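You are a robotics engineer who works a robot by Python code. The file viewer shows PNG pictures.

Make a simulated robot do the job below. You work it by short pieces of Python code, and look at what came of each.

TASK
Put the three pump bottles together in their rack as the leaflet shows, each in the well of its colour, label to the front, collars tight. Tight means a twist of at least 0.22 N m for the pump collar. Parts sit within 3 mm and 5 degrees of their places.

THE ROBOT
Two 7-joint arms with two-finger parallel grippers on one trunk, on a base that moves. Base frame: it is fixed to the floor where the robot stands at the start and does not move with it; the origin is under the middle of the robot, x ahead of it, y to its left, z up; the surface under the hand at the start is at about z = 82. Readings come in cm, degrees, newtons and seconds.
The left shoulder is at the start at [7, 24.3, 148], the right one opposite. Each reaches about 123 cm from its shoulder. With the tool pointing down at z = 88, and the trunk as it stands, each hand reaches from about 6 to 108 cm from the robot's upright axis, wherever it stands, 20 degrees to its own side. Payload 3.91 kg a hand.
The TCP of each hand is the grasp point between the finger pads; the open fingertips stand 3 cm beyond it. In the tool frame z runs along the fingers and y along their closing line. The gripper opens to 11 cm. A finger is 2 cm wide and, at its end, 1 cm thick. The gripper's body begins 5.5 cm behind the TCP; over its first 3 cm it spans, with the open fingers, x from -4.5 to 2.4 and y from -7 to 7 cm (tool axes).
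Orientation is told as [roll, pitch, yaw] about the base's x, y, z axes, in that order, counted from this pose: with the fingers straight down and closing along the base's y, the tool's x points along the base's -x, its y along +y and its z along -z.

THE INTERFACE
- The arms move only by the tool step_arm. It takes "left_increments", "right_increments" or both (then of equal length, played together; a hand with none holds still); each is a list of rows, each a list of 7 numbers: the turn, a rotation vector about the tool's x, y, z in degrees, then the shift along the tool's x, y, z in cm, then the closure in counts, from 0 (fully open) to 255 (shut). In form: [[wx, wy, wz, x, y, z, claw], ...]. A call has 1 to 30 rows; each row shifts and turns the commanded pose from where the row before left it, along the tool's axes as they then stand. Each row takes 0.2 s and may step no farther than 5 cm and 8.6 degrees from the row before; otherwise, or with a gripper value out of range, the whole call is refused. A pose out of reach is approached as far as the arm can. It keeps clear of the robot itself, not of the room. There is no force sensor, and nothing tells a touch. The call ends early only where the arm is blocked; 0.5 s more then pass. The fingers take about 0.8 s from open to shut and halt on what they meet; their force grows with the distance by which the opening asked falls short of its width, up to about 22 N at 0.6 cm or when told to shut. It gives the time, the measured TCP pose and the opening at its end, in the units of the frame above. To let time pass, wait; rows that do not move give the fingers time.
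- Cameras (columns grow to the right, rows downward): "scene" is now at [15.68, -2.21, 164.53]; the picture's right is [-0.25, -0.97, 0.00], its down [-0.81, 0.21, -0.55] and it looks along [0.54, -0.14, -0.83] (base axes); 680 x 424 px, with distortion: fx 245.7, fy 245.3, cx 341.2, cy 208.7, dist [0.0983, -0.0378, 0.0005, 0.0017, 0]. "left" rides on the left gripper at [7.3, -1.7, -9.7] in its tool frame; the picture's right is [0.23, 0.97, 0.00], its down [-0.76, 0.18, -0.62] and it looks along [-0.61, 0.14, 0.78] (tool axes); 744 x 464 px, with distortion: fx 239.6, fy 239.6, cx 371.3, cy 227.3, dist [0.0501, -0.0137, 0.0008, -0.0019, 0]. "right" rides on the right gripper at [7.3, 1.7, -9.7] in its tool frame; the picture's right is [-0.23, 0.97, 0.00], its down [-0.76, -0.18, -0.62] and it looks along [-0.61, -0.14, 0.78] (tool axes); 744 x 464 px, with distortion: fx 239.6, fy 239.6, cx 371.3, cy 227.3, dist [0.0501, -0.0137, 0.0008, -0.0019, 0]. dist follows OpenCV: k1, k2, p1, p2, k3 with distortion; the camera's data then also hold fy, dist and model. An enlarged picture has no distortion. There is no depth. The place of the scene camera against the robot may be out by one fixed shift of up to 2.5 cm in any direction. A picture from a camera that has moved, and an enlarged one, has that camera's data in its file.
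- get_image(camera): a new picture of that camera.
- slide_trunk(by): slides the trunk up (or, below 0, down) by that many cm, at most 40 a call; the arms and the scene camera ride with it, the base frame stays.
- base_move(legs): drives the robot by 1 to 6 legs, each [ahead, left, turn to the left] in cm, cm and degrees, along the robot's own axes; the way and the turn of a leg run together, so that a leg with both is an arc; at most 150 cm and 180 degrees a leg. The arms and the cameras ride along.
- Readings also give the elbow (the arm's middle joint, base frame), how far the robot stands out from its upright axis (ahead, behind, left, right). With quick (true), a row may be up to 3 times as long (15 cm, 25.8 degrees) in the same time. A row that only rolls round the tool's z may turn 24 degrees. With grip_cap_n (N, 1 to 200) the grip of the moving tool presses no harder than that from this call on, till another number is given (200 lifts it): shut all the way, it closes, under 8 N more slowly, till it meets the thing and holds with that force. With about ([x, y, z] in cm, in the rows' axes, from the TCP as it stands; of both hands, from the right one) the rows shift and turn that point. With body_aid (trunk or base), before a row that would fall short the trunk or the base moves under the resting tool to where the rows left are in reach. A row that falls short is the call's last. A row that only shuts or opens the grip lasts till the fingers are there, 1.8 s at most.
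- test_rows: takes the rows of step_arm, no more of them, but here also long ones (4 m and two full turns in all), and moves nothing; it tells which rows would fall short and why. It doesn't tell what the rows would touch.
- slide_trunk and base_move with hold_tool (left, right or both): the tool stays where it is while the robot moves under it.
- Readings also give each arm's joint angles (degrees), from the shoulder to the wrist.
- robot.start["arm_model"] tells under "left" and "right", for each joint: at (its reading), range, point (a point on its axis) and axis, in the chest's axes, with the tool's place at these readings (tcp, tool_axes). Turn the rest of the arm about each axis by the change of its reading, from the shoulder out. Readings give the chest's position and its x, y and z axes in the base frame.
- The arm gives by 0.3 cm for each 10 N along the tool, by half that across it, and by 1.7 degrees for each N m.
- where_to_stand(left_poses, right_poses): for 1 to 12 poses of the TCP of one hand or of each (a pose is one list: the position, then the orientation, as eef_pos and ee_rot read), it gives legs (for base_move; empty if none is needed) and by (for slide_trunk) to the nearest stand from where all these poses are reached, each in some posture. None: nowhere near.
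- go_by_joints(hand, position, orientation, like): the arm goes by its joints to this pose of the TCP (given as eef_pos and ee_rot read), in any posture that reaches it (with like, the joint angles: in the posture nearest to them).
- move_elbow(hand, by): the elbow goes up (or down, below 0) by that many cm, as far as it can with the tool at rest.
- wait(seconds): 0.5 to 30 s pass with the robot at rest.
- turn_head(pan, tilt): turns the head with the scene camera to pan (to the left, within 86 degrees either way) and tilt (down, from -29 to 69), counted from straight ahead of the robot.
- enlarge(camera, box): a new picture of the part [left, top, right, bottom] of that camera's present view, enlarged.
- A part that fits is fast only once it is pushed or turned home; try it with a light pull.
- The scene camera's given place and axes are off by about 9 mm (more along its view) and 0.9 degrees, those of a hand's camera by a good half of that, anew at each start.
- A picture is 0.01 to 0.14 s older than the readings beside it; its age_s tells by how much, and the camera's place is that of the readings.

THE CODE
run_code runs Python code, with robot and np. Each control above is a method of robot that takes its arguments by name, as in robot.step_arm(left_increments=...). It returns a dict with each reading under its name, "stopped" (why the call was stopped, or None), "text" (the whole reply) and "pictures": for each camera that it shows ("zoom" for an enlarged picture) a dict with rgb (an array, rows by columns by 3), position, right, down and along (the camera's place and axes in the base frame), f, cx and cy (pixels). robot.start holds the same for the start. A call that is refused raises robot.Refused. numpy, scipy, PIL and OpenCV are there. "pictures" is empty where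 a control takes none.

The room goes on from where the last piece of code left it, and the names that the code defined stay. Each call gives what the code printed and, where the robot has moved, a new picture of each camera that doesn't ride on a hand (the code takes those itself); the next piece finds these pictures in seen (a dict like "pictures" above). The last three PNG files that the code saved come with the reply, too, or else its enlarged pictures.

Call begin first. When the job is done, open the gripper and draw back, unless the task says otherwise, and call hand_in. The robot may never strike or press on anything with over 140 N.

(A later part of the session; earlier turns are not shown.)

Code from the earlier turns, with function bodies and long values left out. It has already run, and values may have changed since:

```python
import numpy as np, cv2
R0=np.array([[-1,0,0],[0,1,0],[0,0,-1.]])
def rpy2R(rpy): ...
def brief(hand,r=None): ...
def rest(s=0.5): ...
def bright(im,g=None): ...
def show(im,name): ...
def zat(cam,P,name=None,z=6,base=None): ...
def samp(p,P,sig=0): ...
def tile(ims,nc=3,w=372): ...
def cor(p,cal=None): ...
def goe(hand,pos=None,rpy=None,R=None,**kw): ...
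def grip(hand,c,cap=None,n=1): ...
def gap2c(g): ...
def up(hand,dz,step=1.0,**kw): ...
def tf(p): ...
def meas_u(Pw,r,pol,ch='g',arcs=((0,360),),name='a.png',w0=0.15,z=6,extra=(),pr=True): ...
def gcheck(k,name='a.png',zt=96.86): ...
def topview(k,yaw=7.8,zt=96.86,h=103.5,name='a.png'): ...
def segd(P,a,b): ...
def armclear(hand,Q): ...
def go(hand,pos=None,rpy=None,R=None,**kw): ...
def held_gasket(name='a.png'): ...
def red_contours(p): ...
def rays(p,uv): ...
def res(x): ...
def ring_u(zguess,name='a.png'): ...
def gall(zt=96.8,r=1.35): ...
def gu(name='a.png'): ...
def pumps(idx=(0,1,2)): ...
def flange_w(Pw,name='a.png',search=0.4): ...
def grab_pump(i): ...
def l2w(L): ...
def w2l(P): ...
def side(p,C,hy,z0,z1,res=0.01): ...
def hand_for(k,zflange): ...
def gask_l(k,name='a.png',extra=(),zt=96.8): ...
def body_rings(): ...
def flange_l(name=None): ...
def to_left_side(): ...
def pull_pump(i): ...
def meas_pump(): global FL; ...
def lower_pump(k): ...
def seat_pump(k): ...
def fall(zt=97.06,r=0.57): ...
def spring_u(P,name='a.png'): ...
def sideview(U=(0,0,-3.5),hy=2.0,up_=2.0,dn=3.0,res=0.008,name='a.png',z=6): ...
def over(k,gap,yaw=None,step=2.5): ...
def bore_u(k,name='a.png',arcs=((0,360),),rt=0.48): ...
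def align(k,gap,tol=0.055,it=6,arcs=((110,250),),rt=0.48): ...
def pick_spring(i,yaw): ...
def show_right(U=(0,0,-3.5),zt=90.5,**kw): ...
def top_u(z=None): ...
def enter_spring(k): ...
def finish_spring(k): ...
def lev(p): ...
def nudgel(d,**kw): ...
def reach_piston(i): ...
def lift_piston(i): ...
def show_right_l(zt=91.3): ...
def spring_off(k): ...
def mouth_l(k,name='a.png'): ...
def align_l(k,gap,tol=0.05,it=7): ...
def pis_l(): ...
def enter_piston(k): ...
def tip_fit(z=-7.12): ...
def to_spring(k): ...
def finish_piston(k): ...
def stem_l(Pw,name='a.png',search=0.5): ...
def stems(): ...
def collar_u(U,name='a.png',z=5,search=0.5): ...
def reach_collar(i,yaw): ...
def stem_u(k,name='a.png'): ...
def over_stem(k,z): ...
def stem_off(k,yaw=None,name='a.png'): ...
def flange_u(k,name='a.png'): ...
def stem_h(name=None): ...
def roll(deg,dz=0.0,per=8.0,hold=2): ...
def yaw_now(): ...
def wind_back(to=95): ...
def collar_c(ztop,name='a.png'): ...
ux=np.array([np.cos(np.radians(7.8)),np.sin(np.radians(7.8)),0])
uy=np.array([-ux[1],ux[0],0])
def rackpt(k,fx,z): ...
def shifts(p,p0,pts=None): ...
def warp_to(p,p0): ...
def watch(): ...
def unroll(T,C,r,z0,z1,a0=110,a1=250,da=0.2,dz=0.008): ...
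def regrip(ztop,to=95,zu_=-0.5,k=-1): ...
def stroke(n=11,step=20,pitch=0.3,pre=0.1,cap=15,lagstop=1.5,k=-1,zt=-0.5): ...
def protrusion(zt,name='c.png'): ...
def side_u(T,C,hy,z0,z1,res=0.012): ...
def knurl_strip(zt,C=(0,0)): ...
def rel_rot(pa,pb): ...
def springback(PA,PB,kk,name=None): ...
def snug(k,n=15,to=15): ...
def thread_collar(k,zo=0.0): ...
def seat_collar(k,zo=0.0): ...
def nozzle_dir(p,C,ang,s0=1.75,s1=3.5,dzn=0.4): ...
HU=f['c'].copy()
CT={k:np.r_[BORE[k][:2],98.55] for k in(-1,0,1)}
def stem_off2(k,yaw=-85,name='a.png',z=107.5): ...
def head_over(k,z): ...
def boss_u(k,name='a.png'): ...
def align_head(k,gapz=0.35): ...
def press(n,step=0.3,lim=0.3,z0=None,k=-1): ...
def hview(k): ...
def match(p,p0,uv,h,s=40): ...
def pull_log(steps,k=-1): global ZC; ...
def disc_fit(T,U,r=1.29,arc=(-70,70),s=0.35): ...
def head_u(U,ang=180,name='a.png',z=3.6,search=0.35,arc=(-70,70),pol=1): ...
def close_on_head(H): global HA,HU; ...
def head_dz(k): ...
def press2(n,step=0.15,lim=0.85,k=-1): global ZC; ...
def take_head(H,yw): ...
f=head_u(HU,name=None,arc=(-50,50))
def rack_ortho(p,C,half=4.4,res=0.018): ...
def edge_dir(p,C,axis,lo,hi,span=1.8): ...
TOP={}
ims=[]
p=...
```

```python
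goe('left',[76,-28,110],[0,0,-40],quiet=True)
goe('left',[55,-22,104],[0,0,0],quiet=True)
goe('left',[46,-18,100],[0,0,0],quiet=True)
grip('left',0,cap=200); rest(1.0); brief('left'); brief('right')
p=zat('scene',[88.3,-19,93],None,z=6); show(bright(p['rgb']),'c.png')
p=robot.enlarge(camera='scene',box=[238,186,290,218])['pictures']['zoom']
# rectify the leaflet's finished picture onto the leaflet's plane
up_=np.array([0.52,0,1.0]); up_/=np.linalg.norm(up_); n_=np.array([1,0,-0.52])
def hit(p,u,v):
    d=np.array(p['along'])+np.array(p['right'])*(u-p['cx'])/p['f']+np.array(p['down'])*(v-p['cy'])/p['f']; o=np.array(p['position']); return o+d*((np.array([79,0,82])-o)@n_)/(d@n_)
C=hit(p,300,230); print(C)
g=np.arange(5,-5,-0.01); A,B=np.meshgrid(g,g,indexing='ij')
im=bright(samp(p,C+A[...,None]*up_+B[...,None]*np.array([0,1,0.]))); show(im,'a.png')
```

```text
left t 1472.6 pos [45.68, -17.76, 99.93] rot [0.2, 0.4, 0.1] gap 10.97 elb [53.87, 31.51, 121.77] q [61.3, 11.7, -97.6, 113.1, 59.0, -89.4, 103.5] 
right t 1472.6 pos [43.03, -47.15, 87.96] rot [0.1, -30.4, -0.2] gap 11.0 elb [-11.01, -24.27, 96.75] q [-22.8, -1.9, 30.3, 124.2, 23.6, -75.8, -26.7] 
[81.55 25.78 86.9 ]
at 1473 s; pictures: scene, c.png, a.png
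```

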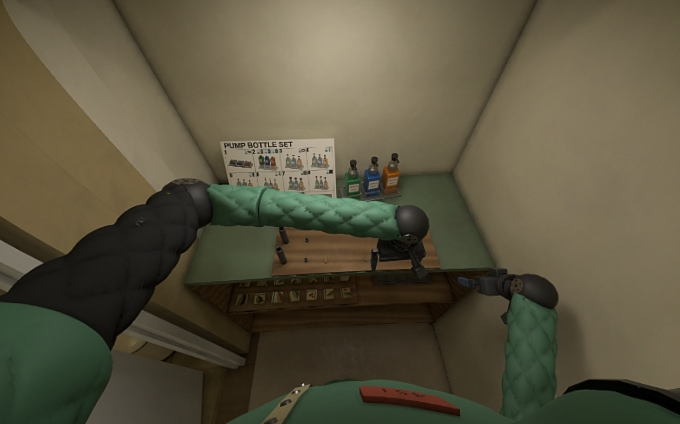

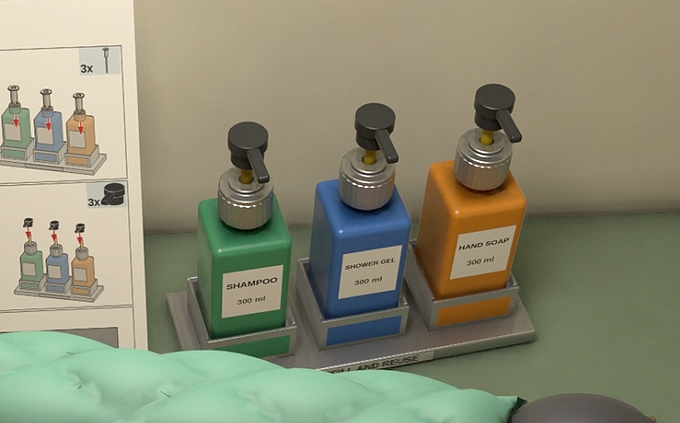

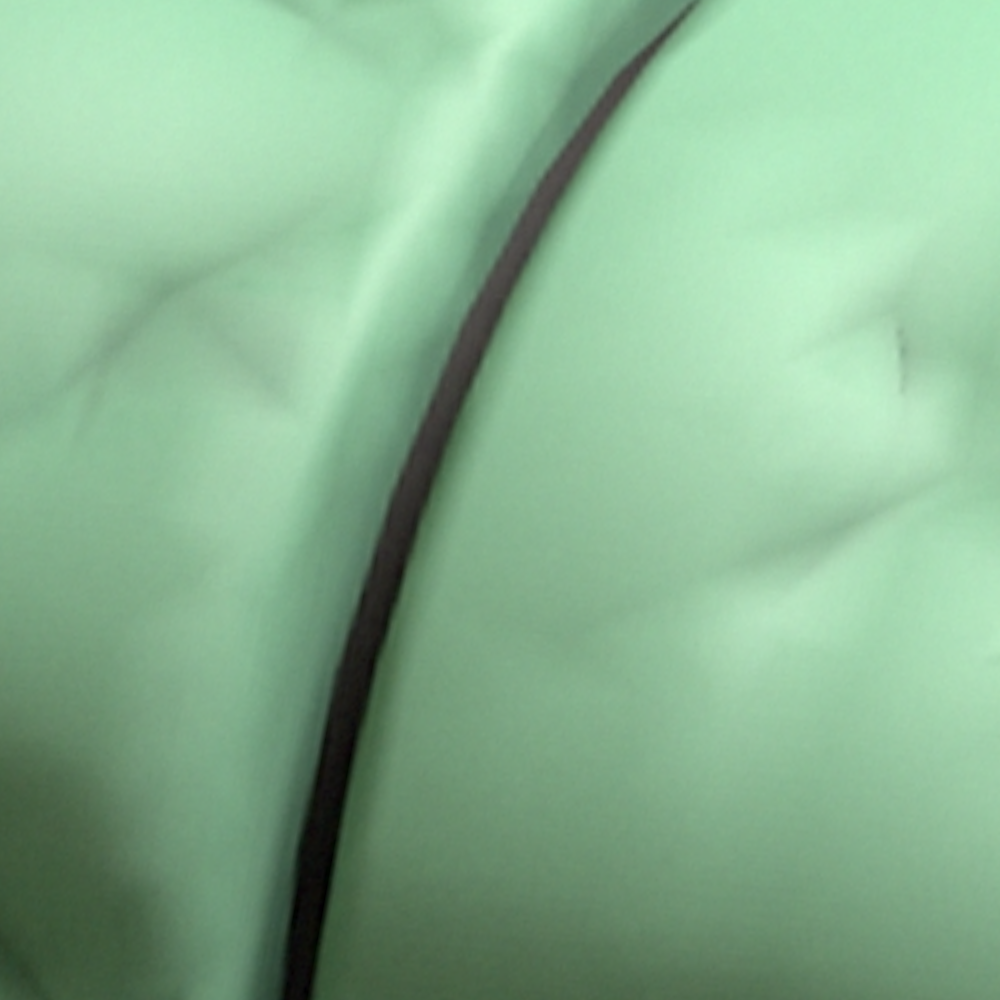

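```python
goe('left',[64,-16,116],[0,0,0],quiet=True); rest(1.0); brief('left')
p=robot.enlarge(camera='scene',box=[238,186,290,218])['pictures']['zoom']
C=hit(p,300,230); im=bright(samp(p,C+A[...,None]*up_+B[...,None]*np.array([0,1,0.]))); show(im,'a.png')
p=zat('scene',[72,-5,85],None,z=2.6); show(bright(p['rgb']),'b.png')
```

```text
left t 1476.8 pos [64.2, -16.13, 116.31] rot [-0.2, -0.4, -0.4] gap 10.97 elb [58.1, 34.0, 133.37] q [74.1, 14.3, -85.9, 103.7, 74.3, -93.3, 87.9]
at 1477 s; pictures: scene, a.png, b.png
```

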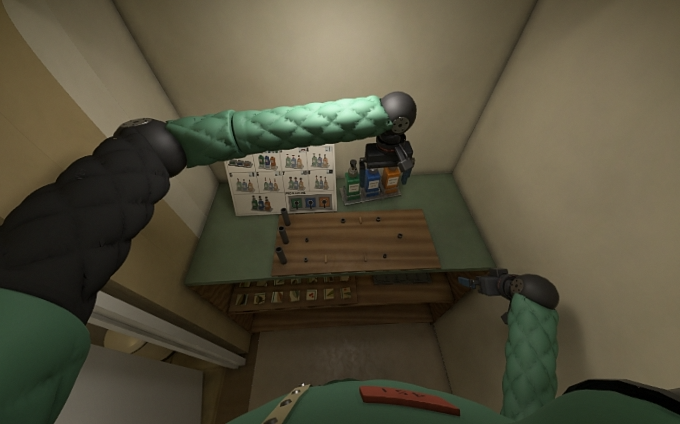

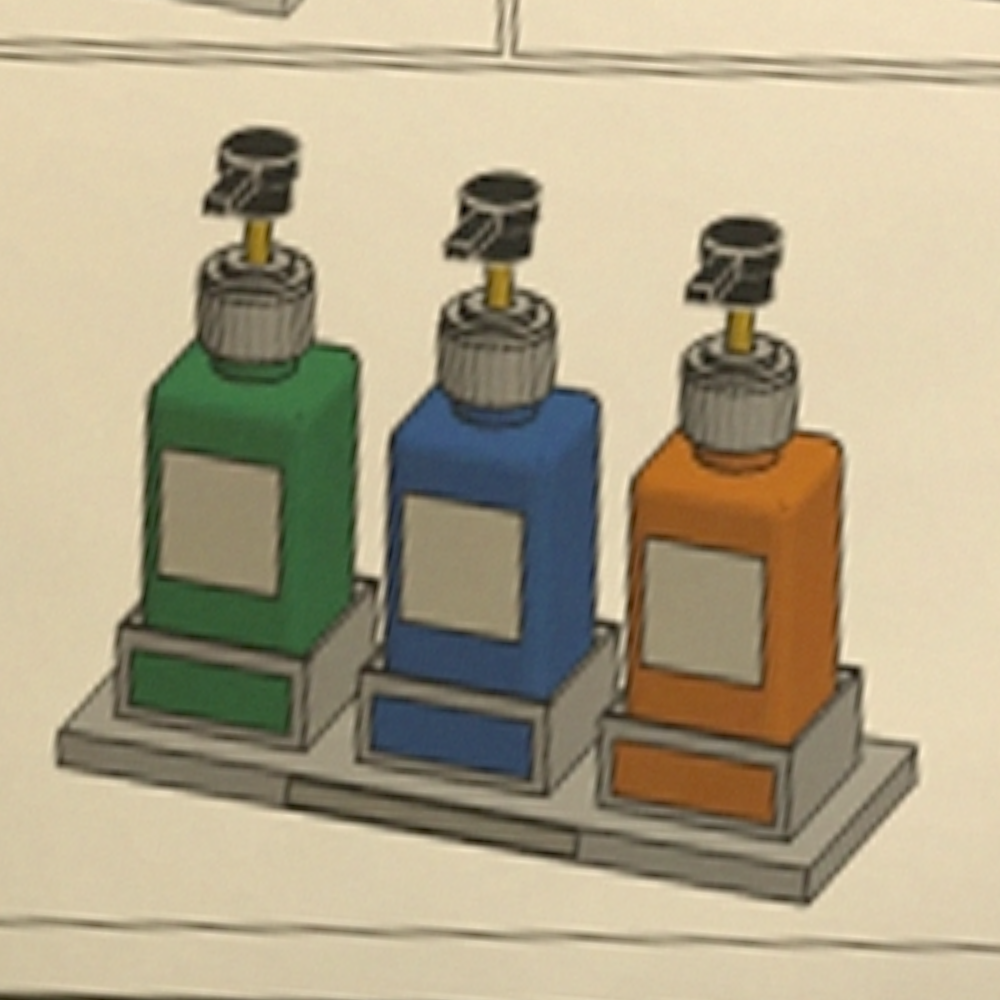

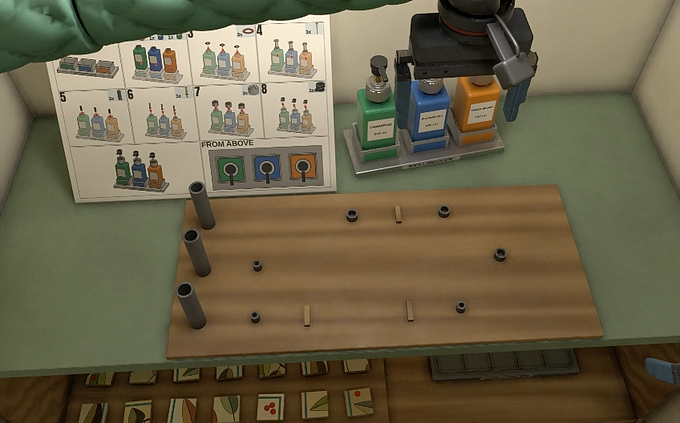

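Request:
hand_in()

```text
Handed in.
```

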